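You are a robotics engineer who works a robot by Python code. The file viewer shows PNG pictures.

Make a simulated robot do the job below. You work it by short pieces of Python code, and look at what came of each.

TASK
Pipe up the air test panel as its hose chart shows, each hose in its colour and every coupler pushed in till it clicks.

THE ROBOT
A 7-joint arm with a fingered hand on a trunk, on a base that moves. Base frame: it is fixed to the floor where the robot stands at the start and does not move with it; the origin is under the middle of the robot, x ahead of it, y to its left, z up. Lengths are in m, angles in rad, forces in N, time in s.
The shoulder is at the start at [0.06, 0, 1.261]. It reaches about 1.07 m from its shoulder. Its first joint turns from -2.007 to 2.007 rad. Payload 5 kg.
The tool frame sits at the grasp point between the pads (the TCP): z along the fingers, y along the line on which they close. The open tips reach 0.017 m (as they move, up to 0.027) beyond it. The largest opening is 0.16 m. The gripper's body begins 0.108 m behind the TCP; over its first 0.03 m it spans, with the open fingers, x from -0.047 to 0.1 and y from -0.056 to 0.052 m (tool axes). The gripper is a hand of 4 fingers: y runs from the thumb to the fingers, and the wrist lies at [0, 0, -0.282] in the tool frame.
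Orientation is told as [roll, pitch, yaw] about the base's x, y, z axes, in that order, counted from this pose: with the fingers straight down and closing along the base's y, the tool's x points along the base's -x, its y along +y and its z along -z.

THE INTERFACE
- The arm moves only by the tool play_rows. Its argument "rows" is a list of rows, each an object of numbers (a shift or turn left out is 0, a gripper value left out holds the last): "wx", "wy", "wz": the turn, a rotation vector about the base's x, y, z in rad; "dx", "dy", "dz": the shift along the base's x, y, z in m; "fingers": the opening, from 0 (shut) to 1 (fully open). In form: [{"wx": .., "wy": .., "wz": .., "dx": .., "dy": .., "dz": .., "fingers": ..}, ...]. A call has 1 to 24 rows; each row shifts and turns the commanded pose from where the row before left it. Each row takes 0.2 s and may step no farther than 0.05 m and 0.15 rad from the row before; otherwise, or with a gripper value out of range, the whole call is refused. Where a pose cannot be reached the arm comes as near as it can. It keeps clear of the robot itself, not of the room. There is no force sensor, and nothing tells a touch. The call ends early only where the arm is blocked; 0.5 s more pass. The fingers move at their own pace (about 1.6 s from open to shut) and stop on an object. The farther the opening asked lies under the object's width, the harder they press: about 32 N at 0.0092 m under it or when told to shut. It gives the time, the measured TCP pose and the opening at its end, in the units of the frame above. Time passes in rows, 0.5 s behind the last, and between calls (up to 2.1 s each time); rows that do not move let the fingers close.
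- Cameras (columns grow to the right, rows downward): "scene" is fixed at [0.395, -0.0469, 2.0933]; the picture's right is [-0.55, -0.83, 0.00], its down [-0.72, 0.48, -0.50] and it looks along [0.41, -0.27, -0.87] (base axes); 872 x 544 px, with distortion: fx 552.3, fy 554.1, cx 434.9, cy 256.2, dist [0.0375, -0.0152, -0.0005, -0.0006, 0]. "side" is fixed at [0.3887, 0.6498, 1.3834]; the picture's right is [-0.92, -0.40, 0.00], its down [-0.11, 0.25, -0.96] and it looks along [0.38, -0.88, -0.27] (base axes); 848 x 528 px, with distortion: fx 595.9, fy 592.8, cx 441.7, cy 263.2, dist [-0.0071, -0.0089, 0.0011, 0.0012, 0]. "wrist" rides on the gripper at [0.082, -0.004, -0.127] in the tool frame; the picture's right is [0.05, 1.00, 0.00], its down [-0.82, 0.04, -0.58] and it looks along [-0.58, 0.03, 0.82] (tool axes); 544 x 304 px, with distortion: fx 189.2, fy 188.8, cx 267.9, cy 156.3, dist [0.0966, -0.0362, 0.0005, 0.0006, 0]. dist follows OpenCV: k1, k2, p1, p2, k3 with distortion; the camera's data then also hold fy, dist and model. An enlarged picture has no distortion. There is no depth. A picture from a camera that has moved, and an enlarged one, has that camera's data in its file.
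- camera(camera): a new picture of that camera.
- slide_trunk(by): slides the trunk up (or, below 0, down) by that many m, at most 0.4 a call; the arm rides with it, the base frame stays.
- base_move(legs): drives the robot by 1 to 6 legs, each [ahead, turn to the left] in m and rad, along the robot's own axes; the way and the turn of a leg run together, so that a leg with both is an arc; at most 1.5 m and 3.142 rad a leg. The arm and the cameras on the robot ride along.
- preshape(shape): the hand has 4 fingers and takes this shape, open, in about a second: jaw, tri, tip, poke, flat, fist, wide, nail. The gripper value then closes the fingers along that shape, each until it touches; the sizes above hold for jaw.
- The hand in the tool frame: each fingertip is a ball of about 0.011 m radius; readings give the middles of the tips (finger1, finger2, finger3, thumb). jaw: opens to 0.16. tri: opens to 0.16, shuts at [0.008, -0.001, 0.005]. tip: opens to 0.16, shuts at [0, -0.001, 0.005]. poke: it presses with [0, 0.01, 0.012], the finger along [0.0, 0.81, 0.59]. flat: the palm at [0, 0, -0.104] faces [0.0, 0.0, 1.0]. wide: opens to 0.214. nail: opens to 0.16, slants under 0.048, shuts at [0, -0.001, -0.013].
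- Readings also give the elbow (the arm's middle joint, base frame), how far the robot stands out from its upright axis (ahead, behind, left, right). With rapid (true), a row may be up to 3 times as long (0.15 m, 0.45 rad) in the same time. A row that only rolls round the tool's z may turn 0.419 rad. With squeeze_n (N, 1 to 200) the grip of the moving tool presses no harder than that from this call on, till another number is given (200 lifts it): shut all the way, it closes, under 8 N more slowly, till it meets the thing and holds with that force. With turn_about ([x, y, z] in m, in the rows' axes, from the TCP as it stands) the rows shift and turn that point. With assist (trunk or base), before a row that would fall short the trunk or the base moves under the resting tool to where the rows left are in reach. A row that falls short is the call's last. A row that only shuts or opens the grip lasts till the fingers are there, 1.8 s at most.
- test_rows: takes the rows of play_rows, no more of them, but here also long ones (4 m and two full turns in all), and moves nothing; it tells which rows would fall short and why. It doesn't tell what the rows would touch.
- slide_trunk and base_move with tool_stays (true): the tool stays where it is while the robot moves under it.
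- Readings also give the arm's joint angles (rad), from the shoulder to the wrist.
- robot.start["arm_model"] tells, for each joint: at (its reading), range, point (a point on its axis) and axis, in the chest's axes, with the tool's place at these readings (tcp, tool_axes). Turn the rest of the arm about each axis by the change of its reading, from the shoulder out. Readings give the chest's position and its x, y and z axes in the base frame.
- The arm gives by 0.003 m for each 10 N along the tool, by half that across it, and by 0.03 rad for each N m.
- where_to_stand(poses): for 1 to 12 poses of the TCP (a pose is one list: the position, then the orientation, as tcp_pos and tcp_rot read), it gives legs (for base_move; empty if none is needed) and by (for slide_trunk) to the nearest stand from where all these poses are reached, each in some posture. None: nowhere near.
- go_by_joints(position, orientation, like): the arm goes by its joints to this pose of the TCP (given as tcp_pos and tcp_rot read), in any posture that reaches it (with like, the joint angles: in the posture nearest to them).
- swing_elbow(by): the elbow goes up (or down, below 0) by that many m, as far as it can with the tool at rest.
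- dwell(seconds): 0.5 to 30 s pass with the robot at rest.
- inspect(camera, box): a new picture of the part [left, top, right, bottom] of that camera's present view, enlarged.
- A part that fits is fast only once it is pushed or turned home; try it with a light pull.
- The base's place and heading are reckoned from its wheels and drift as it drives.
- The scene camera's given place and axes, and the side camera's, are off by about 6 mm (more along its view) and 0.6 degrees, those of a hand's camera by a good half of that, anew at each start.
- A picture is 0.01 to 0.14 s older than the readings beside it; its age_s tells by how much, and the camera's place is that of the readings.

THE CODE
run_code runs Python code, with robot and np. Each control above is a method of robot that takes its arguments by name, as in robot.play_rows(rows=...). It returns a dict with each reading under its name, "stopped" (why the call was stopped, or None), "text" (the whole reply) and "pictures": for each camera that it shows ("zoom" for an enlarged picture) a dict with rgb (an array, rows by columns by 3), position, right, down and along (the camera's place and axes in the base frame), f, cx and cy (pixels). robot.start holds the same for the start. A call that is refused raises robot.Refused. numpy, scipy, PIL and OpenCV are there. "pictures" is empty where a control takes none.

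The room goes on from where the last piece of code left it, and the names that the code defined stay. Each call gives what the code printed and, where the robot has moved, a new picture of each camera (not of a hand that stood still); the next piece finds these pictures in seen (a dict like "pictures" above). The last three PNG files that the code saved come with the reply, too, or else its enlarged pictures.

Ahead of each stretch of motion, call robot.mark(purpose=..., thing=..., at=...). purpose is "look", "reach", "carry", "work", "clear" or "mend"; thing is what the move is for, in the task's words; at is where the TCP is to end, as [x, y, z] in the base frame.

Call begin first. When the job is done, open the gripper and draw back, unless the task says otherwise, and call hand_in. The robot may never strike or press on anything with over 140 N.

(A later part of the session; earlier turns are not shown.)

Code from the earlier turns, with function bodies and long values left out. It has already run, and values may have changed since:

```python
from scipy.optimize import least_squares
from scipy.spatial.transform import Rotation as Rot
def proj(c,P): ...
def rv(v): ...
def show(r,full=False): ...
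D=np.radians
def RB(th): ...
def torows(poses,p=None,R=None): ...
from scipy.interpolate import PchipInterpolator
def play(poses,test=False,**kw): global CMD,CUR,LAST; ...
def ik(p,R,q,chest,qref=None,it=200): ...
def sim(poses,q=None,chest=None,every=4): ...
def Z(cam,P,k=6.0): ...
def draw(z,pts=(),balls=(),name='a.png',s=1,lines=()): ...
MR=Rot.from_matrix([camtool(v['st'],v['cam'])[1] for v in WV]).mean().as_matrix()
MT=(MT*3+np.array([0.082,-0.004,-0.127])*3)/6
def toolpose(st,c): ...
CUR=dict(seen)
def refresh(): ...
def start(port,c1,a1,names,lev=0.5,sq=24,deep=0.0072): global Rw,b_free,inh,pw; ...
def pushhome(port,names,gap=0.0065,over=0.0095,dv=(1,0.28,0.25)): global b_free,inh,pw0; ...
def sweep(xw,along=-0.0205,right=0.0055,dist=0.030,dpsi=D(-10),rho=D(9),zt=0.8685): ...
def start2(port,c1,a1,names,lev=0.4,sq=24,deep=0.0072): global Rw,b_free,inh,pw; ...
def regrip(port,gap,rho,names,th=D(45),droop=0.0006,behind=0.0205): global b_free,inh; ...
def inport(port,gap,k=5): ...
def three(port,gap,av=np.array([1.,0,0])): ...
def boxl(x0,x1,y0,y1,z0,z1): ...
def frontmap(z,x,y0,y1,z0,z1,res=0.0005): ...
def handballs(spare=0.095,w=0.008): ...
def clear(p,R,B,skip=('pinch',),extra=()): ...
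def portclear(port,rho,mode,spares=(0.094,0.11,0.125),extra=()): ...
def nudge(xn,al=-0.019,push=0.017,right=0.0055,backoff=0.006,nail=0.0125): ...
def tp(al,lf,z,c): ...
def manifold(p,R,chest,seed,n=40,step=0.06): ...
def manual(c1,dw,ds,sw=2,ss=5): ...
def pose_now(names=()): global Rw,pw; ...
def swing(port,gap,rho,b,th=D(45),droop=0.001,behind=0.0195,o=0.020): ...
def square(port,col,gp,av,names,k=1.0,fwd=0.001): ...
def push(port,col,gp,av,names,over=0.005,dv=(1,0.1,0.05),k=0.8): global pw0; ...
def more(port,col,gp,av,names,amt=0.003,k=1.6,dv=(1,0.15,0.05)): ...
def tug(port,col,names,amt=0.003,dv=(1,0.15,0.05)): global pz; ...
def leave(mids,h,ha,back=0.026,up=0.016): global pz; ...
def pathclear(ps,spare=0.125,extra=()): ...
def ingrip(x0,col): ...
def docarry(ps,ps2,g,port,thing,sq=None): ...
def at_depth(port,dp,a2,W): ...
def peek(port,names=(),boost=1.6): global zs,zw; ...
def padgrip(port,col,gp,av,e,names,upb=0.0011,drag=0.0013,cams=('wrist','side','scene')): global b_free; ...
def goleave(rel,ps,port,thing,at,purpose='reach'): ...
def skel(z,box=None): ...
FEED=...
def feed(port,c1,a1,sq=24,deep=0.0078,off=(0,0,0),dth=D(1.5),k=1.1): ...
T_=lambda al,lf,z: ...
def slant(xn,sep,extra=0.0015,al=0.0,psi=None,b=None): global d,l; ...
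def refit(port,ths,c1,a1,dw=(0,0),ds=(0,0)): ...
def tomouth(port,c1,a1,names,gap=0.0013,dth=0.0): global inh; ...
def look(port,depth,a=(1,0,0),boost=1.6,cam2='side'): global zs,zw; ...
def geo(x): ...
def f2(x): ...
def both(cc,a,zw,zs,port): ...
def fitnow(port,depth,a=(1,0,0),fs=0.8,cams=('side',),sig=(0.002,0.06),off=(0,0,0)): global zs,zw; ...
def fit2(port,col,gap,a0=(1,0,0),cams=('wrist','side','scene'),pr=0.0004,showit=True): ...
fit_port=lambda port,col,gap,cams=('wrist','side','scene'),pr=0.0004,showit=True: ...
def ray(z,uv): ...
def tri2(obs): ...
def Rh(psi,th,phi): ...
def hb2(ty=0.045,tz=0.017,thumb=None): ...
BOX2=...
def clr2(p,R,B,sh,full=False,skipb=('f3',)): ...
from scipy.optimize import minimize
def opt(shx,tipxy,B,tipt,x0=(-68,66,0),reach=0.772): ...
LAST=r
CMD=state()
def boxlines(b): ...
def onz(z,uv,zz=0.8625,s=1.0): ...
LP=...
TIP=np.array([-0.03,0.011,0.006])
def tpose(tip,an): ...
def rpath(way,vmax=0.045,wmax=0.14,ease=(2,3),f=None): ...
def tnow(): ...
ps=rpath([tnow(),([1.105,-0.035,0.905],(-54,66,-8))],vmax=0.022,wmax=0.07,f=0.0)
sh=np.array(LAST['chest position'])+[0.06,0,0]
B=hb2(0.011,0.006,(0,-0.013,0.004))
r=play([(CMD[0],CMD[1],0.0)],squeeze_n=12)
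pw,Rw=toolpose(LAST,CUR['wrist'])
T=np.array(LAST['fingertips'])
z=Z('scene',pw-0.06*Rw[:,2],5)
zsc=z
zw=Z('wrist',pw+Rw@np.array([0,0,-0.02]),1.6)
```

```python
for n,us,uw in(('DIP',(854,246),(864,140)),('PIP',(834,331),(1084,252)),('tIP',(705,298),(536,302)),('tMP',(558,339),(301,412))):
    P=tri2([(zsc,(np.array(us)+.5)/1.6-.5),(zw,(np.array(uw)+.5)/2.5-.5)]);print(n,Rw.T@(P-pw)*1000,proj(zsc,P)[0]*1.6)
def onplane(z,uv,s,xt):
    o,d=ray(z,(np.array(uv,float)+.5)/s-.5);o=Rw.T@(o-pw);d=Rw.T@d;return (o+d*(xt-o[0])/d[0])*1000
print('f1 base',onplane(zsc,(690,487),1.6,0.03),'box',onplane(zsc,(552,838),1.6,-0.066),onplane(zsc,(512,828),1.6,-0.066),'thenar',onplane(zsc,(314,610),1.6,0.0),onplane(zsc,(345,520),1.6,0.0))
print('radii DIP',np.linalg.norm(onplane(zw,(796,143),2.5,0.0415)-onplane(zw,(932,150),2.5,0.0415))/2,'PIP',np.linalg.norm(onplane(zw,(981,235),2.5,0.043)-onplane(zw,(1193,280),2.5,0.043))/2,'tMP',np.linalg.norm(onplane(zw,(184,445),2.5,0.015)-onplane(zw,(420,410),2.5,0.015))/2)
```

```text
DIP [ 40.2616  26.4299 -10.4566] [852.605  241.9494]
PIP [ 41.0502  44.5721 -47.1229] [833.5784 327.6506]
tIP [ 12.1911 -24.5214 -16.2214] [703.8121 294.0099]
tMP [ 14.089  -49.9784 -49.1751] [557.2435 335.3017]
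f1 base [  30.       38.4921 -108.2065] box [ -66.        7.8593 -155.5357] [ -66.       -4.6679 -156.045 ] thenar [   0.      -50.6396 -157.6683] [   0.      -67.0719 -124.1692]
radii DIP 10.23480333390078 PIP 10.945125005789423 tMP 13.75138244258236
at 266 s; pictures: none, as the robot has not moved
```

```python
def hb3():
    B=[]
    for i,sx in enumerate((0.03,0,-0.03)):
        J=[((0.0385,-0.108),0.0145),((0.0446,-0.047),0.0140),((0.0264,-0.0105),0.013),((0.007,0.007),0.011)]
        for k in range(3):
            for t in np.linspace(0,1,(6,4,3)[k],endpoint=False):
                B.append(('f%d'%(i+1),np.r_[sx,np.array(J[k][0])*(1-t)+t*np.array(J[k+1][0])],J[k][1] if t==0 else min(J[k][1],0.0125)))
        B.append(('t%d'%(i+1),np.r_[sx,J[3][0]],0.011))
        B.append(('knuck',np.array([sx*0.95,0.034,-0.125]),0.021))
    J=[((-0.040,-0.11),0.018),((-0.05,-0.049),0.017),((-0.0245,-0.016),0.0145),((-0.013,0.005),0.012)]
    for k in range(3):
        for t in np.linspace(0,1,(6,4,3)[k],endpoint=False): B.append(('th',np.r_[0,np.array(J[k][0])*(1-t)+t*np.array(J[k+1][0])],J[k][1] if t==0 else min(J[k][1],0.016)))
    B+=[('th',np.array([0,-0.013,0.005]),0.012),('thenar',np.array([0,-0.03,-0.137]),0.03)]
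    B+=[('cam',MT-0.010*MR[2]+[0.001,0,0],0.0155),('stalk',np.array([0.06,-0.002,-0.137]),0.012),('box',np.array([-0.057,0,-0.143]),0.016),('palm',np.array([0,0,-0.135]),0.051)]
    B+=[('neck',np.array([0,0,-z_]),0.031) for z_ in(0.18,0.195,0.21,0.225)]+[('wr',np.array([0,0,-0.25]),0.042),('wr',np.array([0,0,-0.282]),0.05)]
    return B
B3=hb3();TIP=np.array([-0.0305,0.0067,0.0062])
BOX2['wall']=(1.1815,1.3,-1,1.5,0,2);BOX2['post']=(1.0,1.0315,-0.139,-0.106,0.86,1.6);BOX2['plate']=(1.03,1.111,-0.139,-0.109,0.86,0.865);BOX2['bolt']=(1.082,1.096,-0.131,-0.117,0.86,0.872)
FD=np.vstack([np.linspace(FEED[i],FEED[i+1],6) for i in range(len(FEED)-1)])+[0.002,0.001,0]
sh=np.array(LAST['chest position'])+[0.06,0,0]
def sc3(tip,an,full=False):
    p,R=tpose(tip,an);return clr2(p,R,B3,sh,full,skipb=('t3','f3')),np.linalg.norm(p-0.282*R[:,2]-sh)
def best_an(tip,x0,phimax=-5,reach=0.774,free_x=0.0):
    def f(x):
        tp_=np.array(tip)+[x[3]*0.001*(free_x>0),0,0];c,d=sc3(tp_,x[:3])
        return -min(c,0.02)+3*max(0,d-reach)+0.001*max(0,x[2]-phimax)+2e-6*np.sum((x[:3]-x0)**2)+0.001*max(0,abs(x[3])-free_x*1000)
    s=min((minimize(f,np.r_[np.array(x0)+dx,0],method='Nelder-Mead',options=dict(xatol=0.2,fatol=1e-5,initial_simplex=np.r_[np.array(x0)+dx,0]+np.vstack([np.zeros(4),np.eye(4)*5]))) for dx in([0,0,0],[0,4,-12],[-3,4,8])),key=lambda s:s.fun)
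    tp_=np.array(tip)+[s.x[3]*0.001*(free_x>0),0,0];o,d=sc3(tp_,s.x[:3],True)
    print(tp_.round(3),s.x[:3].round(0),'reach %.3f'%d,{k:(round(v[0]*1000),v[1]) for k,v in o.items() if v[0]<0.02});return s.x[:3]
for pm in(-5,25):
    print('phi max',pm)
    for tip in((1.128,-0.272,0.8715),(1.128,-0.272,0.882),(1.13,-0.245,0.8715),(1.13,-0.22,0.8715),(1.13,-0.19,0.8715),(1.13,-0.16,0.8715),(1.13,-0.125,0.8715),(1.13,-0.08,0.8715)):
        best_an(tip,np.array([-74,70,-8.]),pm,free_x=0.006)
```

```text
phi max -5
[ 1.122 -0.272  0.872] [-66.  77. -21.] reach 0.749 {'post': (3, 'neck'), 'wall': (5, 'th'), 'bench': (9, 'box'), 'plate': (3, 'box'), 'bolt': (8, 'palm'), 'feed': (3, 'cam')}
[ 1.122 -0.272  0.882] [-66.  77. -31.] reach 0.750 {'post': (6, 'palm'), 'wall': (6, 'th'), 'bench': (20, 'th'), 'plate': (14, 'box'), 'bolt': (15, 'palm'), 'feed': (6, 'cam')}
[ 1.124 -0.245  0.872] [-67.  71.  -5.] reach 0.747 {'post': (0, 'knuck'), 'wall': (3, 'th'), 'plate': (18, 'box'), 'bolt': (13, 'box'), 'feed': (0, 'th')}
[ 1.124 -0.22   0.872] [-67.  80.  -7.] reach 0.748 {'post': (-4, 'knuck'), 'wall': (5, 'th'), 'bench': (0, 'box'), 'plate': (15, 'palm'), 'bolt': (7, 'palm'), 'feed': (-4, 'th')}
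[ 1.124 -0.19   0.872] [-65.  79. -10.] reach 0.744 {'post': (4, 'f3'), 'wall': (6, 'th'), 'bench': (4, 'box'), 'plate': (19, 'f3'), 'bolt': (17, 'f3'), 'feed': (4, 'th')}
[ 1.124 -0.16   0.872] [-61.  74. -12.] reach 0.726 {'post': (9, 'f3'), 'wall': (10, 'th'), 'bench': (16, 'box'), 'plate': (14, 'f3'), 'bolt': (9, 'f3'), 'feed': (9, 'th')}
[ 1.133 -0.125  0.872] [-54.  65. -19.] reach 0.716 {'wall': (7, 't1'), 'plate': (9, 'f3'), 'bolt': (7, 'f3'), 'feed': (15, 't1')}
[ 1.124 -0.08   0.872] [-53.  72.  -6.] reach 0.704 {}
phi max 25
[ 1.122 -0.272  0.872] [-75.  72.  14.] reach 0.768 {'post': (7, 'palm'), 'wall': (7, 'th'), 'plate': (18, 'box'), 'bolt': (7, 'box'), 'feed': (16, 'th')}
[ 1.123 -0.272  0.882] [-78.  69.  25.] reach 0.774 {'post': (11, 'palm'), 'wall': (11, 'th'), 'feed': (11, 'thenar')}
[ 1.124 -0.245  0.872] [-77.  64.  25.] reach 0.773 {'post': (9, 'palm'), 'wall': (9, 'th'), 'feed': (11, 'th')}
[ 1.124 -0.22   0.872] [-71.  52.  24.] reach 0.759 {'post': (6, 'palm'), 'wall': (7, 'th'), 'feed': (6, 'th')}
[ 1.124 -0.19   0.872] [-69.  79.   4.] reach 0.754 {'post': (5, 'knuck'), 'wall': (7, 'th'), 'bench': (5, 'box'), 'plate': (9, 'f3'), 'bolt': (9, 'f3'), 'feed': (5, 'th')}
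[ 1.124 -0.16   0.872] [-61.  73. -10.] reach 0.725 {'post': (9, 'f3'), 'wall': (10, 'th'), 'bench': (18, 'box'), 'plate': (14, 'f3'), 'bolt': (9, 'f3'), 'feed': (9, 'th')}
[ 1.133 -0.125  0.872] [-54.  65. -19.] reach 0.717 {'wall': (7, 'th'), 'plate': (9, 'f3'), 'bolt': (7, 'f3'), 'feed': (15, 't1')}
[ 1.124 -0.08   0.872] [-53.  72.  -8.] reach 0.703 {}
at 266 s; pictures: none, as the robot has not moved
```

```python
BP=np.array([b_[1] for b_ in B3]);BR=np.array([b_[2] for b_ in B3]);BN=np.array([b_[0] for b_ in B3])
OB=[(n,np.array(b_[0::2]),np.array(b_[1::2])) for n,b_ in BOX2.items()]
def dists(tip,an):
    p,R=tpose(tip,an);P=p+BP@R.T;wr=p-0.282*R[:,2];u=(sh-wr)/np.linalg.norm(sh-wr)
    P=np.vstack([P]+[wr+u*t for t in(0.04,0.08,0.12,0.16)]);r=np.r_[BR,[0.042]*4];N=np.r_[BN,['fore']*4];out={}
    for n,lo,hi in OB:
        q=np.maximum(lo-P,P-hi);d=np.linalg.norm(np.maximum(q,0),axis=1)+np.minimum(q.max(1),0)-r
        if n=='bench': d=np.where(N=='t3',1,np.where(N=='f3',d+0.009,d))
        if n=='plate': d=d+0.003
        out[n]=d
    out['feed']=np.linalg.norm(P[:,None]-FD[None],axis=2).min(1)-r-0.004
    return out,N,np.linalg.norm(wr-sh)
YK=np.array([-0.274,-0.25,-0.225,-0.2,-0.175,-0.15,-0.125,-0.1,-0.07,-0.035])
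def res(v,zt=0.8715,tg=0.014):
    X=v.reshape(-1,4);r=[]
    for y_,x_ in zip(YK,X):
        o,N,d=dists((x_[0]/1000,y_,zt),x_[1:]);r+=[np.maximum(0,tg-o[k].min())*1000 for k in o]+[max(0,d-0.774)*3000,max(0,x_[3]-4)*0.3]
    r+=list((np.diff(X,2,axis=0)*[0.35,0.6,0.6,0.4]).ravel())+list((np.diff(X,axis=0)*[0.08,0.1,0.15,0.1]).ravel())+[max(0,1119-X[0,0])*2,(X[-1,0]-1125)*0.2,(X[-1,1]+52)*0.2,(X[-1,2]-64)*0.2,(X[-1,3]+8)*0.2]
    return np.array(r)
X0=np.c_[np.interp(YK,[-0.274,-0.22,-0.125],[1120,1108,1126]),np.interp(YK,[-0.274,-0.2,-0.035],[-75,-75,-52]),np.full(len(YK),70),np.full(len(YK),0.0)]
s=least_squares(res,X0.ravel(),diff_step=None,max_nfev=40);XK=s.x.reshape(-1,4)
for y_,x_ in zip(YK,XK):
    o,N,d=dists((x_[0]/1000,y_,0.8715),x_[1:]);print(y_,x_.round(0),'%.3f'%d,{k:(round(v.min()*1000),str(N[v.argmin()])) for k,v in o.items() if v.min()<0.016})
```

```text
-0.274 [1119.  -77.   65.   20.] 0.773 {'post': (12, 'palm'), 'wall': (11, 'th'), 'bench': (8, 'f3'), 'feed': (13, 'thenar')}
-0.25 [1114.  -79.   64.   16.] 0.774 {'post': (7, 'palm'), 'wall': (12, 'th'), 'bench': (8, 'f3'), 'feed': (10, 'cam')}
-0.225 [1106.  -79.   66.    5.] 0.774 {'post': (3, 'knuck'), 'wall': (13, 'th'), 'bench': (9, 'f3'), 'feed': (5, 'th')}
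-0.2 [1105.  -77.   71.   -5.] 0.774 {'post': (5, 'f3'), 'wall': (12, 'th'), 'bench': (10, 'f3'), 'feed': (5, 'th')}
-0.175 [1110.  -72.   69.  -13.] 0.760 {'post': (8, 'f3'), 'wall': (10, 'th'), 'bench': (11, 'f3'), 'feed': (14, 'th')}
-0.15 [1118.  -62.   65.  -19.] 0.732 {'post': (12, 'f3'), 'wall': (12, 'th'), 'bench': (12, 'f3'), 'plate': (6, 'f3'), 'bolt': (8, 'f3'), 'feed': (11, 't1')}
-0.125 [1130.  -55.   64.  -21.] 0.721 {'wall': (8, 't1'), 'bench': (12, 'f3'), 'plate': (7, 'f3'), 'bolt': (6, 'f3'), 'feed': (15, 't1')}
-0.1 [1131.  -53.   64.  -18.] 0.713 {'wall': (10, 'th'), 'bench': (12, 'f3'), 'plate': (8, 'f3'), 'bolt': (11, 'f3')}
-0.07 [1129.  -51.   65.  -12.] 0.708 {'wall': (13, 'th'), 'bench': (11, 'f3')}
-0.035 [1126.  -51.   65.   -6.] 0.709 {'bench': (11, 'f3')}
at 266 s; pictures: none, as the robot has not moved
```

```python
def res(v,zt=0.8715,tg=0.014):
    X=v.reshape(-1,4);r=[]
    for y_,x_ in zip(YK,X):
        o,N,d=dists((x_[0]/1000,y_,zt),x_[1:]);r+=[np.maximum(0,tg-o[k].min())*1000 for k in o]+[max(0,d-0.777)*3000,max(0,x_[3]-(0 if y_<-0.26 else 4))*1.5]
    r+=list((np.diff(X,2,axis=0)*[0.35,0.6,0.6,0.4]).ravel())+list((np.diff(X,axis=0)*[0.08,0.1,0.15,0.1]).ravel())+[max(0,1118-X[0,0])*2,(X[-1,0]-1122)*0.2,(X[-1,1]+52)*0.2,(X[-1,2]-64)*0.2,(X[-1,3]+8)*0.2]
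    return np.array(r)
s=least_squares(res,np.c_[XK[:,:3],np.minimum(XK[:,3],0)].ravel(),max_nfev=40);XK=s.x.reshape(-1,4)
q=np.array(LAST['joint angles']);ch=np.array(LAST['chest position'])
for y_,x_ in list(zip(YK,XK))[::-1]:
    o,N,d=dists((x_[0]/1000,y_,0.8715),x_[1:]);o2,N,d2=dists((x_[0]/1000,y_,0.880),x_[1:])
    q,e=ik(*tpose((x_[0]/1000,y_,0.8715),x_[1:]),q,ch)
    print(y_,x_.round(0),'%.3f'%d,{k:(round(v.min()*1000),round(o2[k].min()*1000),str(N[v.argmin()])) for k,v in o.items() if v.min()<0.016},q.round(2),round(e,4))
```

```text
-0.035 [1126.  -50.   65.   -7.] 0.707 {'bench': (11, 19, 'f3')} [-0.36  1.16 -0.24  1.09  2.15 -0.99  0.64] 0.0
-0.07 [1128.  -51.   65.  -13.] 0.708 {'wall': (14, 14, 'th'), 'bench': (11, 20, 'f3')} [-0.31  1.16 -0.23  1.09  2.12 -0.96  0.52] 0.0
-0.1 [1131.  -53.   65.  -18.] 0.715 {'wall': (10, 10, 't1'), 'bench': (12, 21, 'f3'), 'plate': (8, 15, 'f3'), 'bolt': (11, 16, 'f3')} [-0.26  1.18 -0.21  1.05  2.13 -0.97  0.41] 0.0
-0.125 [1130.  -56.   64.  -22.] 0.722 {'wall': (8, 8, 't1'), 'bench': (12, 21, 'f3'), 'plate': (7, 14, 'f3'), 'bolt': (6, 13, 'f3'), 'feed': (15, 15, 't1')} [-0.22  1.2  -0.19  1.    2.16 -1.    0.32] 0.0
-0.15 [1117.  -63.   66.  -19.] 0.734 {'post': (12, 12, 'f3'), 'wall': (12, 12, 'th'), 'bench': (12, 21, 'f3'), 'plate': (6, 12, 'f3'), 'bolt': (8, 13, 'f3'), 'feed': (11, 11, 't1')} [-0.2   1.24 -0.21  0.92  2.26 -1.13  0.39] 0.0
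-0.175 [1110.  -72.   69.  -13.] 0.762 {'post': (9, 9, 'f3'), 'wall': (10, 10, 'th'), 'bench': (11, 20, 'f3'), 'feed': (14, 14, 'th')} [-0.18  1.38 -0.23  0.68  2.42 -1.37  0.53] 0.0
-0.2 [1104.  -78.   71.   -4.] 0.777 {'post': (6, 6, 'f3'), 'wall': (12, 12, 'th'), 'bench': (10, 18, 'f3'), 'feed': (5, 5, 'th')} [-0.13  1.49 -0.24  0.47  2.53 -1.53  0.69] 0.0
-0.225 [1104.  -80.   66.    4.] 0.777 {'post': (4, 4, 'knuck'), 'wall': (13, 13, 'th'), 'bench': (10, 18, 'f3'), 'feed': (6, 1, 'th')} [-0.08  1.46 -0.22  0.46  2.58 -1.5   0.75] 0.0
-0.25 [1108.  -79.   59.    6.] 0.777 {'post': (8, 8, 'knuck'), 'wall': (9, 9, 'th'), 'bench': (10, 18, 'f3'), 'feed': (11, 8, 'cam')} [-0.01  1.42 -0.16  0.46  2.61 -1.42  0.65] 0.0
-0.274 [1115.  -75.   64.    2.] 0.769 {'post': (12, 12, 'wr'), 'wall': (5, 5, 'th'), 'bench': (10, 19, 'f3'), 'feed': (13, 10, 'thenar')} [-0.02  1.39 -0.23  0.59  2.49 -1.27  0.6 ] 0.0
at 266 s; pictures: none, as the robot has not moved
```

```python
KN=[(-0.10,1.127,-55,65,-15),(-0.125,1.127,-59,65,-17),(-0.15,1.118,-65,66,-15),(-0.175,1.110,-72,68,-11),(-0.20,1.104,-77.5,68,-4),(-0.225,1.104,-79,66,2),(-0.25,1.108,-78,64,3),(-0.277,1.115,-75,64,1)]
ZK=[0.886,0.883,0.881,0.879,0.877,0.877,0.880,0.880]
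def chk(ps):
    out=[]
    for P,Q,f in ps:
        zt=Q[:,2];psi=np.arctan2(zt[1],zt[0]);th=np.arccos(-zt[2]);M=(rv([0,0,psi])@RB(th)).T@Q;an=np.degrees([psi,th,np.arctan2(M[1,0],M[0,0])]);tip=P+Q@TIP
        o,N,d=dists(tip,an);k=min(o,key=lambda k:o[k].min());out.append((round(tip[1]*1000),round(o[k].min()*1000),k,str(N[o[k].argmin()]),round(d,3)))
    print(out)
W=[([k[1],k[0],z_],k[2:]) for k,z_ in zip(KN,ZK)]
chk(rpath([tnow()]+W,vmax=0.012,wmax=0.05))
ps=rpath([tnow()]+W[:4],vmax=0.022,wmax=0.07);print(len(ps))
r=play(ps);show(r);refresh()
pw,Rw=toolpose(LAST,CUR['wrist']);print('cmd-meas',(CMD[0]-pw)*1000,'tip',pw+Rw@np.array(LAST['fingertips'][2]),np.degrees(Rot.from_matrix(Rw@CMD[1].T).as_rotvec()))
ML=boxlines((1.0,1.0315,-0.139,-0.106,0.8605,1.1))+[(FD[i],FD[i+3]) for i in range(0,len(FD)-3,3)]+[(np.array([1.1815,-0.5,0.8605]),np.array([1.1815,-0.15,0.8605]))]+[(LP[i],LP[i+1]) for i in range(len(LP)-1)]
def vis(L,z): return [(A,B_) for A,B_ in L if min((A-z['position'])@z['along'],(B_-z['position'])@z['along'])>0.02]
zw=Z('wrist',pw+Rw@np.array([0.03,0,0.0]),1.3);zw['rgb']=np.clip((zw['rgb'].astype(float)/255)**0.7*255*1.15,0,255).astype(np.uint8)
draw(zw,[],[],'a.png',2.5,lines=vis(ML,zw))
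```

```text
[(-36, 30, 'wall', 'th', np.float64(0.702)), (-43, 27, 'wall', 'th', np.float64(0.704)), (-53, 23, 'wall', 'th', np.float64(0.707)), (-64, 19, 'wall', 'th', np.float64(0.71)), (-75, 16, 'wall', 'th', np.float64(0.712)), (-86, 13, 'wall', 'th', np.float64(0.714)), (-98, 11, 'wall', 'th', np.float64(0.715)), (-110, 10, 'wall', 'th', np.float64(0.718)), (-121, 7, 'wall', 'th', np.float64(0.726)), (-132, 6, 'wall', 'th', np.float64(0.733)), (-141, 7, 'wall', 'th', np.float64(0.737)), (-150, 8, 'wall', 'th', np.float64(0.741)), (-158, 9, 'wall', 'th', np.float64(0.746)), (-165, 9, 'wall', 'th', np.float64(0.752)), (-172, 9, 'post', 'f3', np.float64(0.757)), (-179, 8, 'post', 'f3', np.float64(0.761)), (-185, 7, 'post', 'f3', np.float64(0.765)), (-191, 5, 'post', 'f3', np.float64(0.769)), (-199, 4, 'post', 'f3', np.float64(0.771)), (-207, 0, 'feed', 'th', np.float64(0.773)), (-216, 0, 'feed', 'th', np.float64(0.774)), (-226, 0, 'feed', 'cam', np.float64(0.774)), (-237, -10, 'feed', 'cam', np.float64(0.773)), (-248, -6, 'feed', 'cam', np.float64(0.773)), (-260, 4, 'feed', 'cam', np.float64(0.772)), (-268, 6, 'wall', 'th', np.float64(0.77)), (-274, 5, 'wall', 'th', np.float64(0.769)), (-277, 5, 'wall', 'th', np.float64(0.769))]
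12
t 269.4 stop None tcp [ 1.1241 -0.1758  0.9076] rot [0.439 1.141 2.358] w 0.0001
 tips [[0.03, 0.0019, 0.0041], [-0.0002, 0.0091, 0.0071], [-0.0287, 0.0003, 0.0041], [0.0003, -0.0086, 0.0037]]
 q [-0.164, 1.347, -0.201, 0.702, 2.416, -1.363, 0.55] elbow [0.6716, 0.055, 1.1546] chest [0.2329, 0.0004, 1.1072]
cmd-meas [-0.2845  0.2467 -0.0499] tip [ 1.1161 -0.1715  0.8803] [ 0.0867 -0.0664 -0.232 ]
at 269 s; pictures: scene, wrist, side, a.png
```

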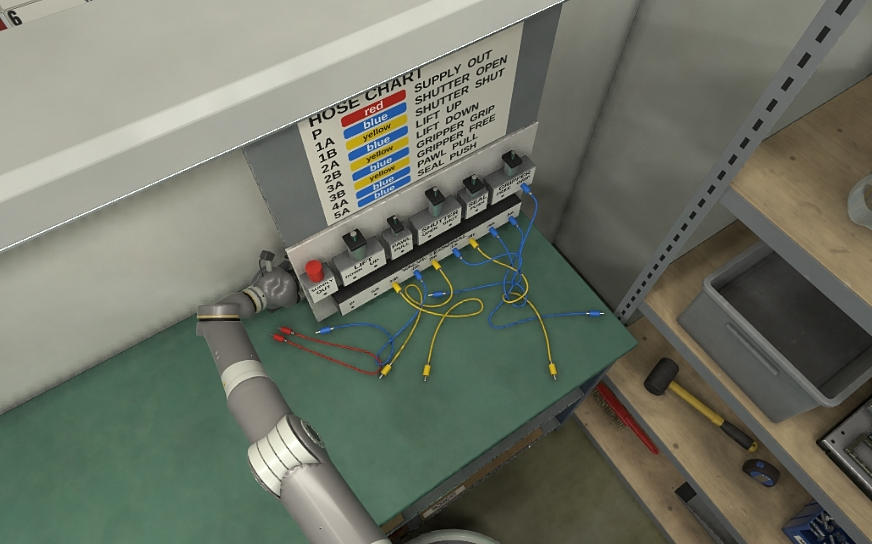

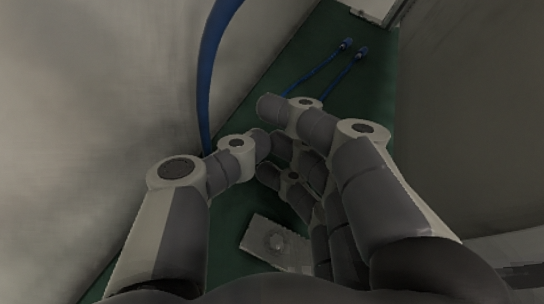

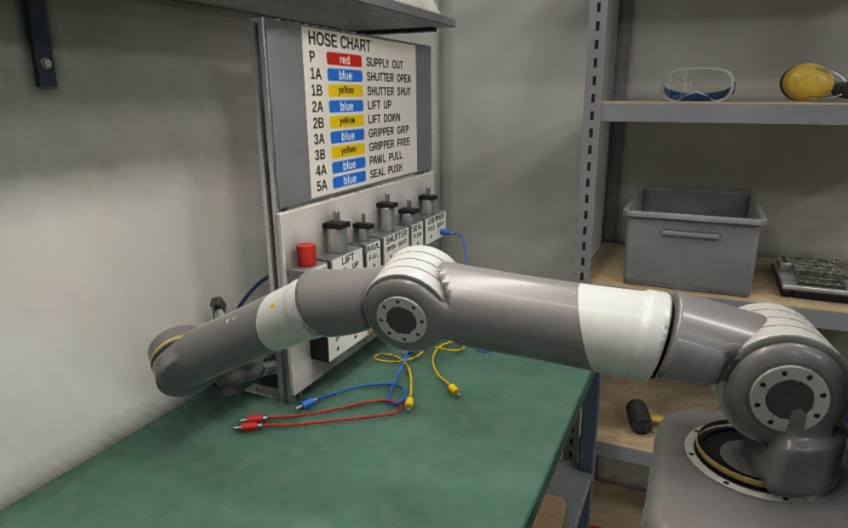

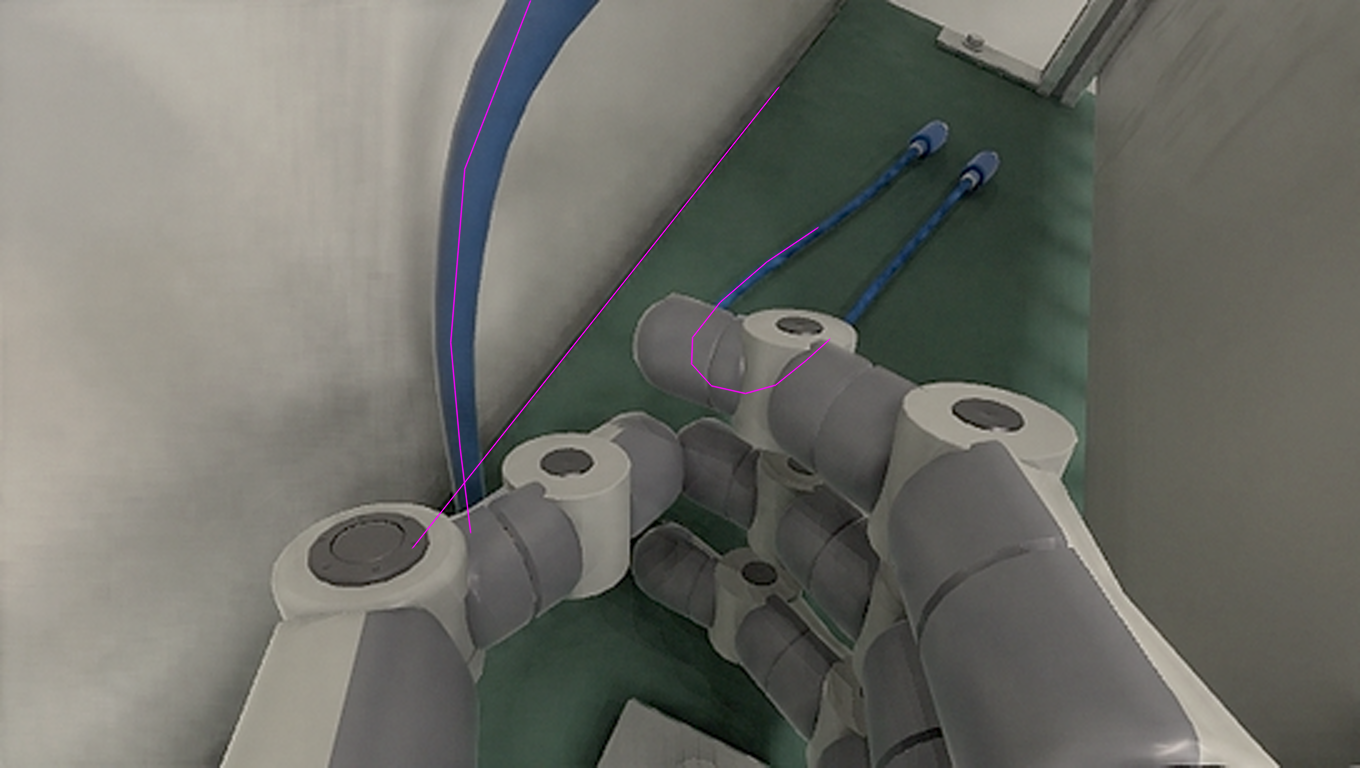

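```python
T=np.array(LAST['fingertips']);TIP=np.array([-0.0295,0.0005,0.0043])
for k,(n_,t_) in enumerate((('t1',(0.03,0.0015,0.004)),('t3',TIP))): BP[BN==n_]=t_
FD=np.vstack([np.linspace(FEED[i],FEED[i+1],6) for i in range(len(FEED)-1)]);FD=FD+np.c_[np.interp(FD[:,2],[0.9,1.02],[0.0015,0.0]),np.full(len(FD),0.001),np.zeros(len(FD))]
t0,a0_=tnow();print(t0,a0_)
YK=np.array([-0.278,-0.26,-0.24,-0.22,-0.20,t0[1]]);YF=np.linspace(-0.278,t0[1],19)
def zin(y_): return np.interp(y_,[-0.278,-0.25,-0.235,-0.19,-0.17],[0.879,0.879,0.876,0.876,0.879])
from scipy.interpolate import CubicSpline
def XF(v): return CubicSpline(YK,np.vstack([v.reshape(-1,4),np.r_[t0[0]*1000,a0_]]),bc_type='natural')(YF)
def res(v,tg=0.011):
    X=XF(v);r=[]
    for y_,x_ in zip(YF,X):
        o,N,d=dists((x_[0]/1000,y_,zin(y_)),x_[1:]);o2,N,d2=dists((x_[0]/1000,y_,0.8715),x_[1:])
        r+=[np.maximum(0,tg-min(o[k].min(),o2[k].min()))**1.5*1000**1.5/3 for k in o]+[max(0,d2-0.778)*3000]
    r+=list((np.diff(X,2,axis=0)*[1,2,2,1.2]).ravel())+list((np.diff(X,axis=0)*[0.1,0.1,0.15,0.1]).ravel())+[max(0,1119-X[0,0])*2,max(0,X[0,3]-3)*2]
    return np.array(r)
best=None
for th0,ph0 in((74,0),(70,14)):
    v0=np.c_[[1119,1114,1110,1109,1110],[-74,-76,-77,-77,-76],np.full(5,th0),np.full(5,ph0)].astype(float).ravel()
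    s=least_squares(res,v0,max_nfev=30);print(s.cost)
    if best is None or s.cost<best.cost: best=s
X=XF(best.x)
for y_,x_ in zip(YF,X):
    o,N,d=dists((x_[0]/1000,y_,zin(y_)),x_[1:]);o2,N,d2=dists((x_[0]/1000,y_,0.8715),x_[1:])
    print('%.3f'%y_,x_.round(0),'%.3f'%d2,{k:(round(v.min()*1000),round(o2[k].min()*1000),str(N[o2[k].argmin()])) for k,v in o.items() if min(v.min(),o2[k].min())<0.009})
```

```text
[ 1.1154 -0.1713  0.8795] [-72.  68. -11.]
558.5802441145047
560.5657918944678
-0.278 [1118.  -76.   68.    1.] 0.771 {'wall': (7, 7, 'th'), 'bench': (15, 8, 'f3')}
-0.272 [1118.  -77.   69.    6.] 0.773 {'wall': (9, 9, 'th'), 'bench': (14, 7, 'f3')}
-0.266 [1118.  -78.   69.   10.] 0.776 {'post': (7, 7, 'palm'), 'bench': (13, 6, 'f3'), 'feed': (9, 14, 'cam')}
-0.260 [1118.  -79.   70.   12.] 0.777 {'post': (7, 7, 'palm'), 'bench': (13, 6, 'f3'), 'bolt': (16, 8, 'box'), 'feed': (7, 13, 'cam')}
-0.254 [1118.  -79.   71.   12.] 0.778 {'post': (7, 7, 'palm'), 'bench': (13, 6, 'f3'), 'bolt': (14, 7, 'box'), 'feed': (6, 12, 'th')}
-0.248 [1118.  -79.   72.    9.] 0.778 {'post': (6, 6, 'knuck'), 'bench': (13, 6, 'f3'), 'bolt': (14, 8, 'box'), 'feed': (6, 9, 'th')}
-0.242 [1117.  -78.   72.    6.] 0.778 {'post': (5, 5, 'knuck'), 'bench': (13, 7, 'f3'), 'feed': (6, 7, 'th')}
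-0.237 [1115.  -79.   71.    5.] 0.778 {'post': (5, 5, 'knuck'), 'bench': (12, 7, 'f3'), 'feed': (5, 5, 'th')}
-0.231 [1112.  -79.   69.    4.] 0.778 {'post': (4, 4, 'knuck'), 'bench': (12, 7, 'f3'), 'feed': (6, 6, 'th')}
-0.225 [1109.  -80.   67.    4.] 0.778 {'post': (3, 3, 'knuck'), 'bench': (12, 7, 'f3'), 'feed': (6, 6, 'th')}
-0.219 [1107.  -81.   67.    3.] 0.778 {'post': (2, 2, 'knuck'), 'bench': (12, 8, 'f3'), 'feed': (5, 5, 'th')}
-0.213 [1106.  -81.   68.    2.] 0.779 {'post': (2, 2, 'knuck'), 'bench': (12, 8, 'f3'), 'feed': (2, 2, 'th')}
-0.207 [1107.  -80.   71.    0.] 0.779 {'post': (2, 2, 'knuck'), 'bench': (13, 8, 'f3'), 'feed': (1, 2, 'th')}
-0.201 [1108.  -79.   73.   -2.] 0.778 {'post': (4, 4, 'knuck'), 'bench': (13, 8, 'f3'), 'feed': (4, 4, 'th')}
-0.195 [1109.  -78.   74.   -4.] 0.776 {'post': (5, 5, 'f3'), 'bench': (13, 9, 'f3'), 'feed': (7, 8, 'th')}
-0.189 [1111.  -77.   73.   -6.] 0.773 {'post': (6, 6, 'f3')}
-0.183 [1112.  -75.   72.   -8.] 0.769 {'post': (7, 7, 'f3')}
-0.177 [1114.  -74.   70.   -9.] 0.764 {'post': (8, 8, 'f3')}
-0.171 [1115.  -72.   68.  -11.] 0.760 {'post': (8, 8, 'f3')}
at 269 s; pictures: none, as the robot has not moved
```

```python
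way=[([x_[0]/1000,y_,zin(y_)],x_[1:]) for y_,x_ in list(zip(YF,X))[::-1]];way[0]=tnow()
ps=rpath(way,vmax=0.008,wmax=0.05,ease=(1,2));print(len(ps));chk(ps)
rt=robot.test_rows(rows=torows(ps));print(rt['text'])
```

```text
21
[(-174, 8, 'post', 'f3', np.float64(0.76)), (-178, 8, 'post', 'f3', np.float64(0.764)), (-183, 7, 'post', 'f3', np.float64(0.768)), (-189, 6, 'post', 'f3', np.float64(0.772)), (-195, 5, 'post', 'f3', np.float64(0.775)), (-201, 4, 'feed', 'th', np.float64(0.777)), (-206, 2, 'feed', 'th', np.float64(0.778)), (-211, 2, 'feed', 'th', np.float64(0.778)), (-217, 2, 'post', 'knuck', np.float64(0.778)), (-224, 3, 'post', 'knuck', np.float64(0.778)), (-232, 4, 'post', 'knuck', np.float64(0.777)), (-239, 5, 'post', 'knuck', np.float64(0.777)), (-246, 6, 'feed', 'cam', np.float64(0.777)), (-251, 6, 'feed', 'cam', np.float64(0.777)), (-258, 6, 'feed', 'cam', np.float64(0.776)), (-265, 7, 'post', 'palm', np.float64(0.775)), (-269, 8, 'post', 'palm', np.float64(0.774)), (-272, 9, 'wall', 'th', np.float64(0.772)), (-275, 8, 'wall', 'th', np.float64(0.771)), (-277, 7, 'wall', 'th', np.float64(0.77)), (-278, 7, 'wall', 'th', np.float64(0.77))]
every row is in reach
fingertips at the last pose, as now bent (base frame): [[1.123, -0.299, 0.935], [1.114, -0.293, 0.906], [1.119, -0.278, 0.879], [1.13, -0.285, 0.908]]
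at 269 s; pictures: scene, wrist, side
```

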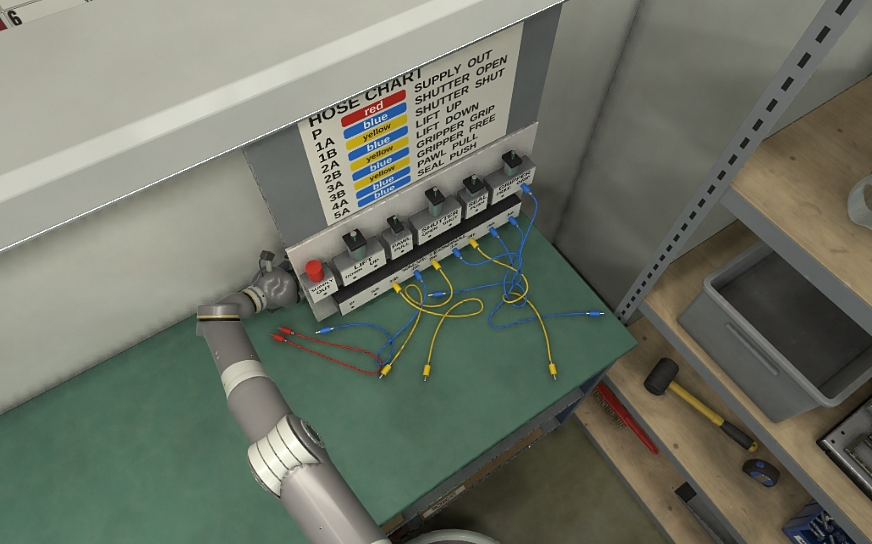

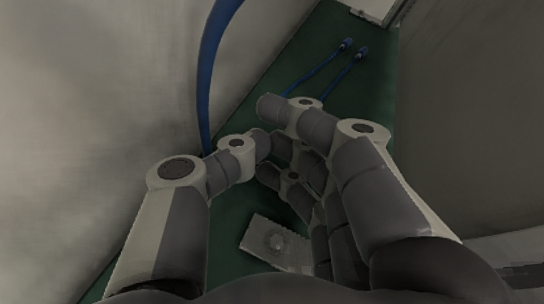

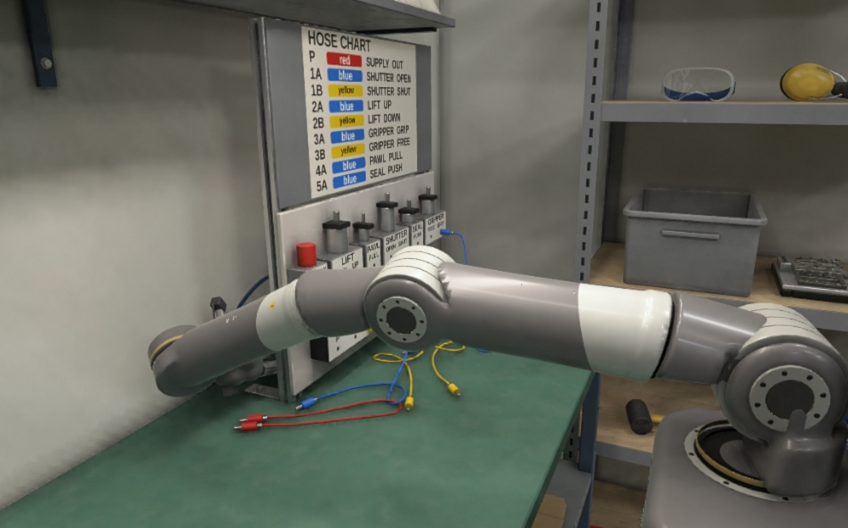

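```python
r=play(ps);show(r);refresh()
def stat(k=2.6,name='a.png',lines=True):
    global pw,Rw,zw
    pw,Rw=toolpose(LAST,CUR['wrist']);t3=pw+Rw@np.array(LAST['fingertips'][2])
    print('cmd-meas',(CMD[0]-pw)*1000,'tip',t3,'rot err',np.degrees(Rot.from_matrix(Rw@CMD[1].T).as_rotvec()))
    zw=Z('wrist',t3+[0,0,0.005],k);zw['rgb']=np.clip((zw['rgb'].astype(float)/255)**0.65*255*1.25,0,255).astype(np.uint8)
    draw(zw,[np.r_[t3[:2],0.8605]],[(t3,0.011)],name,2.5,lines=vis([(LP[i],LP[i+1]) for i in range(len(LP)-1)],zw) if lines else ());return t3
t3=stat(2.0)
```

```text
t 273.9 stop None tcp [ 1.1208 -0.2859  0.9084] rot [-0.061  1.193  1.743] w 0.0001
 tips [[0.03, 0.0019, 0.0041], [-0.0002, 0.0091, 0.0071], [-0.0287, 0.0003, 0.0041], [0.0003, -0.0086, 0.0037]]
 q [0.009, 1.424, -0.124, 0.545, 2.344, -1.361, 0.688] elbow [0.6816, -0.0072, 1.1255] chest [0.2346, -0.0001, 1.1079]
cmd-meas [-1.323   1.5063  0.1558] tip [ 1.1201 -0.2795  0.8797] rot err [ 0.0475 -0.1247 -0.4504]
at 274 s; pictures: scene, wrist, side, a.png
```

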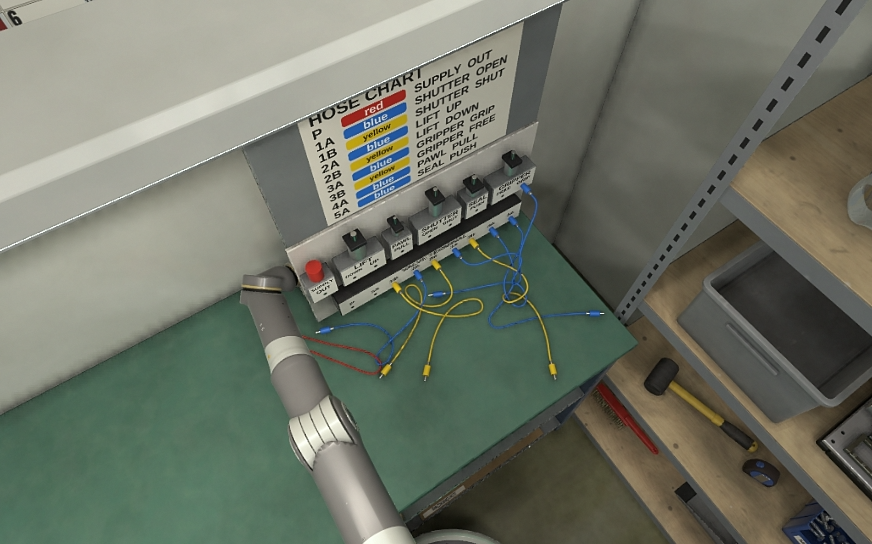

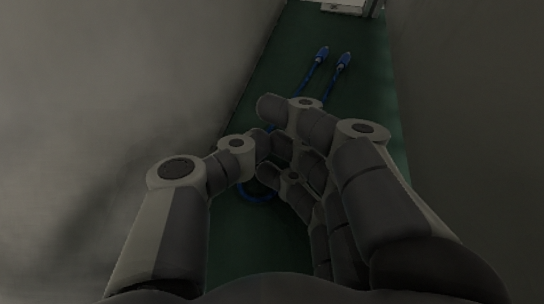

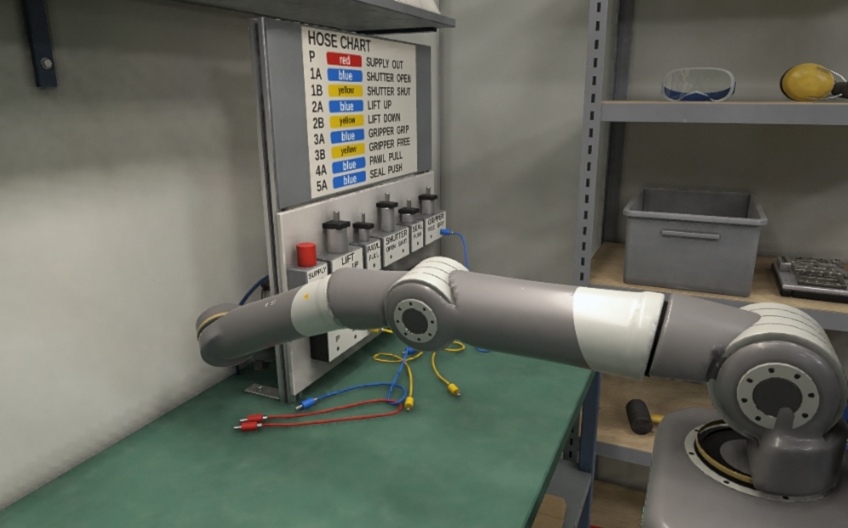

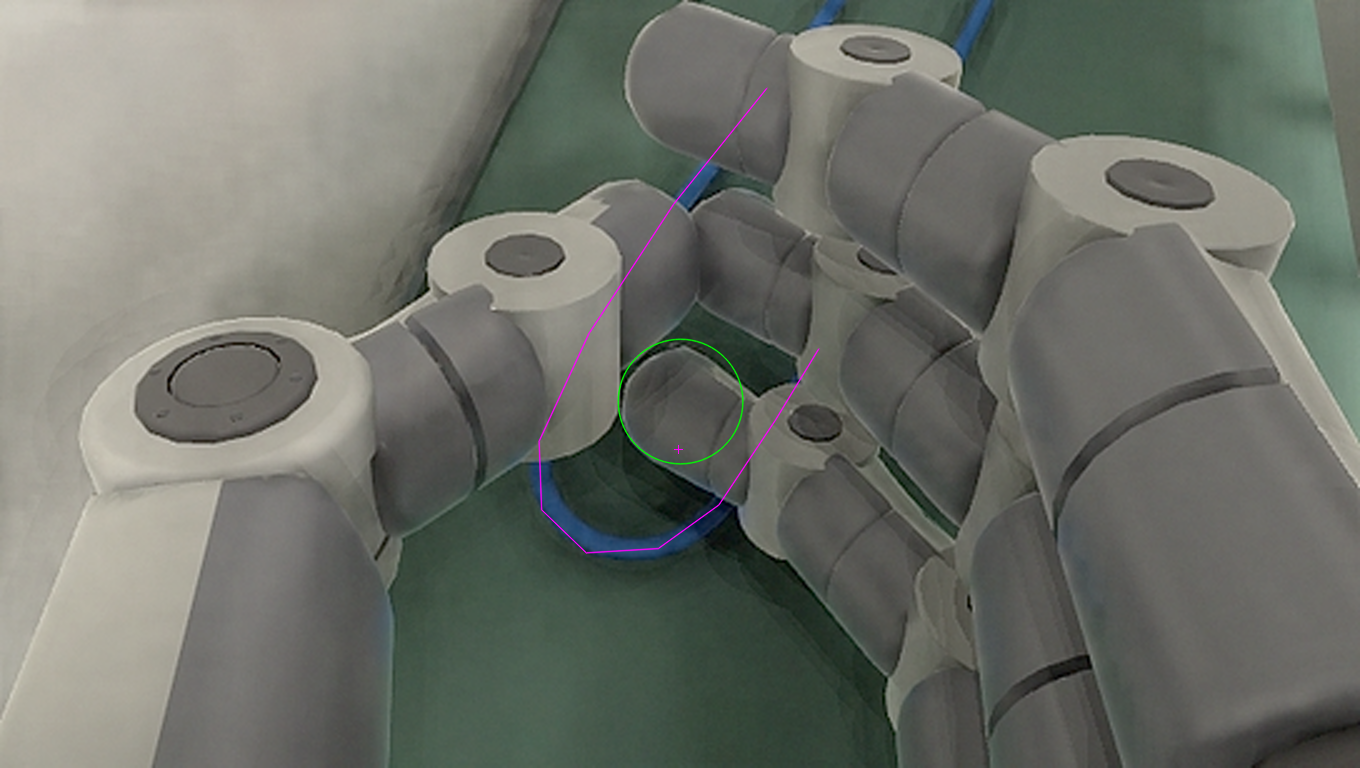

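```python
XO=X.copy();XO[:,3]=np.minimum(XO[:,3],np.interp(YF,[-0.278,-0.26,-0.24],[-1,3,5]));XO[:,2]=np.where(YF<-0.25,np.interp(YF,[-0.278,-0.25],[68,73]),XO[:,2])
ZD=0.8706
wo=[([x_[0]/1000,y_,ZD],x_[1:]) for y_,x_ in zip(YF,XO)]
chk(rpath(wo,vmax=0.01,wmax=0.06))
psd=rpath([tnow(),wo[0]],vmax=0.005,ease=(0,1))
ps=rpath(wo[:7],vmax=0.012,wmax=0.06,ease=(1,1));print(len(psd),len(ps))
robot.mark(purpose='work',thing='draw the blue hose out from behind the panel',at=[1.0,0.22,0.90])
r=play(psd+ps);show(r);refresh();t3=stat(1.7)
```

```text
[(-275, 6, 'wall', 'th', np.float64(0.774)), (-269, 5, 'feed', 'cam', np.float64(0.778)), (-260, 1, 'feed', 'cam', np.float64(0.782)), (-251, 4, 'feed', 'cam', np.float64(0.782)), (-241, 6, 'feed', 'th', np.float64(0.779)), (-232, 4, 'post', 'knuck', np.float64(0.778)), (-222, 3, 'post', 'knuck', np.float64(0.778)), (-213, 2, 'post', 'knuck', np.float64(0.779)), (-207, 2, 'feed', 'th', np.float64(0.779)), (-201, 4, 'feed', 'th', np.float64(0.778)), (-194, 6, 'post', 'f3', np.float64(0.776)), (-186, 7, 'post', 'f3', np.float64(0.771)), (-180, 7, 'post', 'f3', np.float64(0.766)), (-175, 8, 'post', 'f3', np.float64(0.763)), (-173, 8, 'post', 'f3', np.float64(0.761)), (-171, 8, 'post', 'f3', np.float64(0.76))]
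3 5
t 276.0 stop None tcp [ 1.1175 -0.2464  0.9013] rot [-0.24   1.252  1.517] w 0.0001
 tips [[0.0299, -0.0019, 0.0032], [-0.0002, 0.0091, 0.0071], [-0.0303, -0.0008, 0.0043], [0.0003, -0.0086, 0.0037]]
 q [-0.042, 1.529, -0.12, 0.396, 2.374, -1.522, 0.808] elbow [0.6784, 0.0135, 1.0861] chest [0.2342, -0.0002, 1.1079]
cmd-meas [-1.0511 -0.979  -1.8159] tip [ 1.1194 -0.241   0.8718] rot err [ 0.0175  0.2063 -0.0771]
at 277 s; pictures: scene, wrist, side, a.png
```

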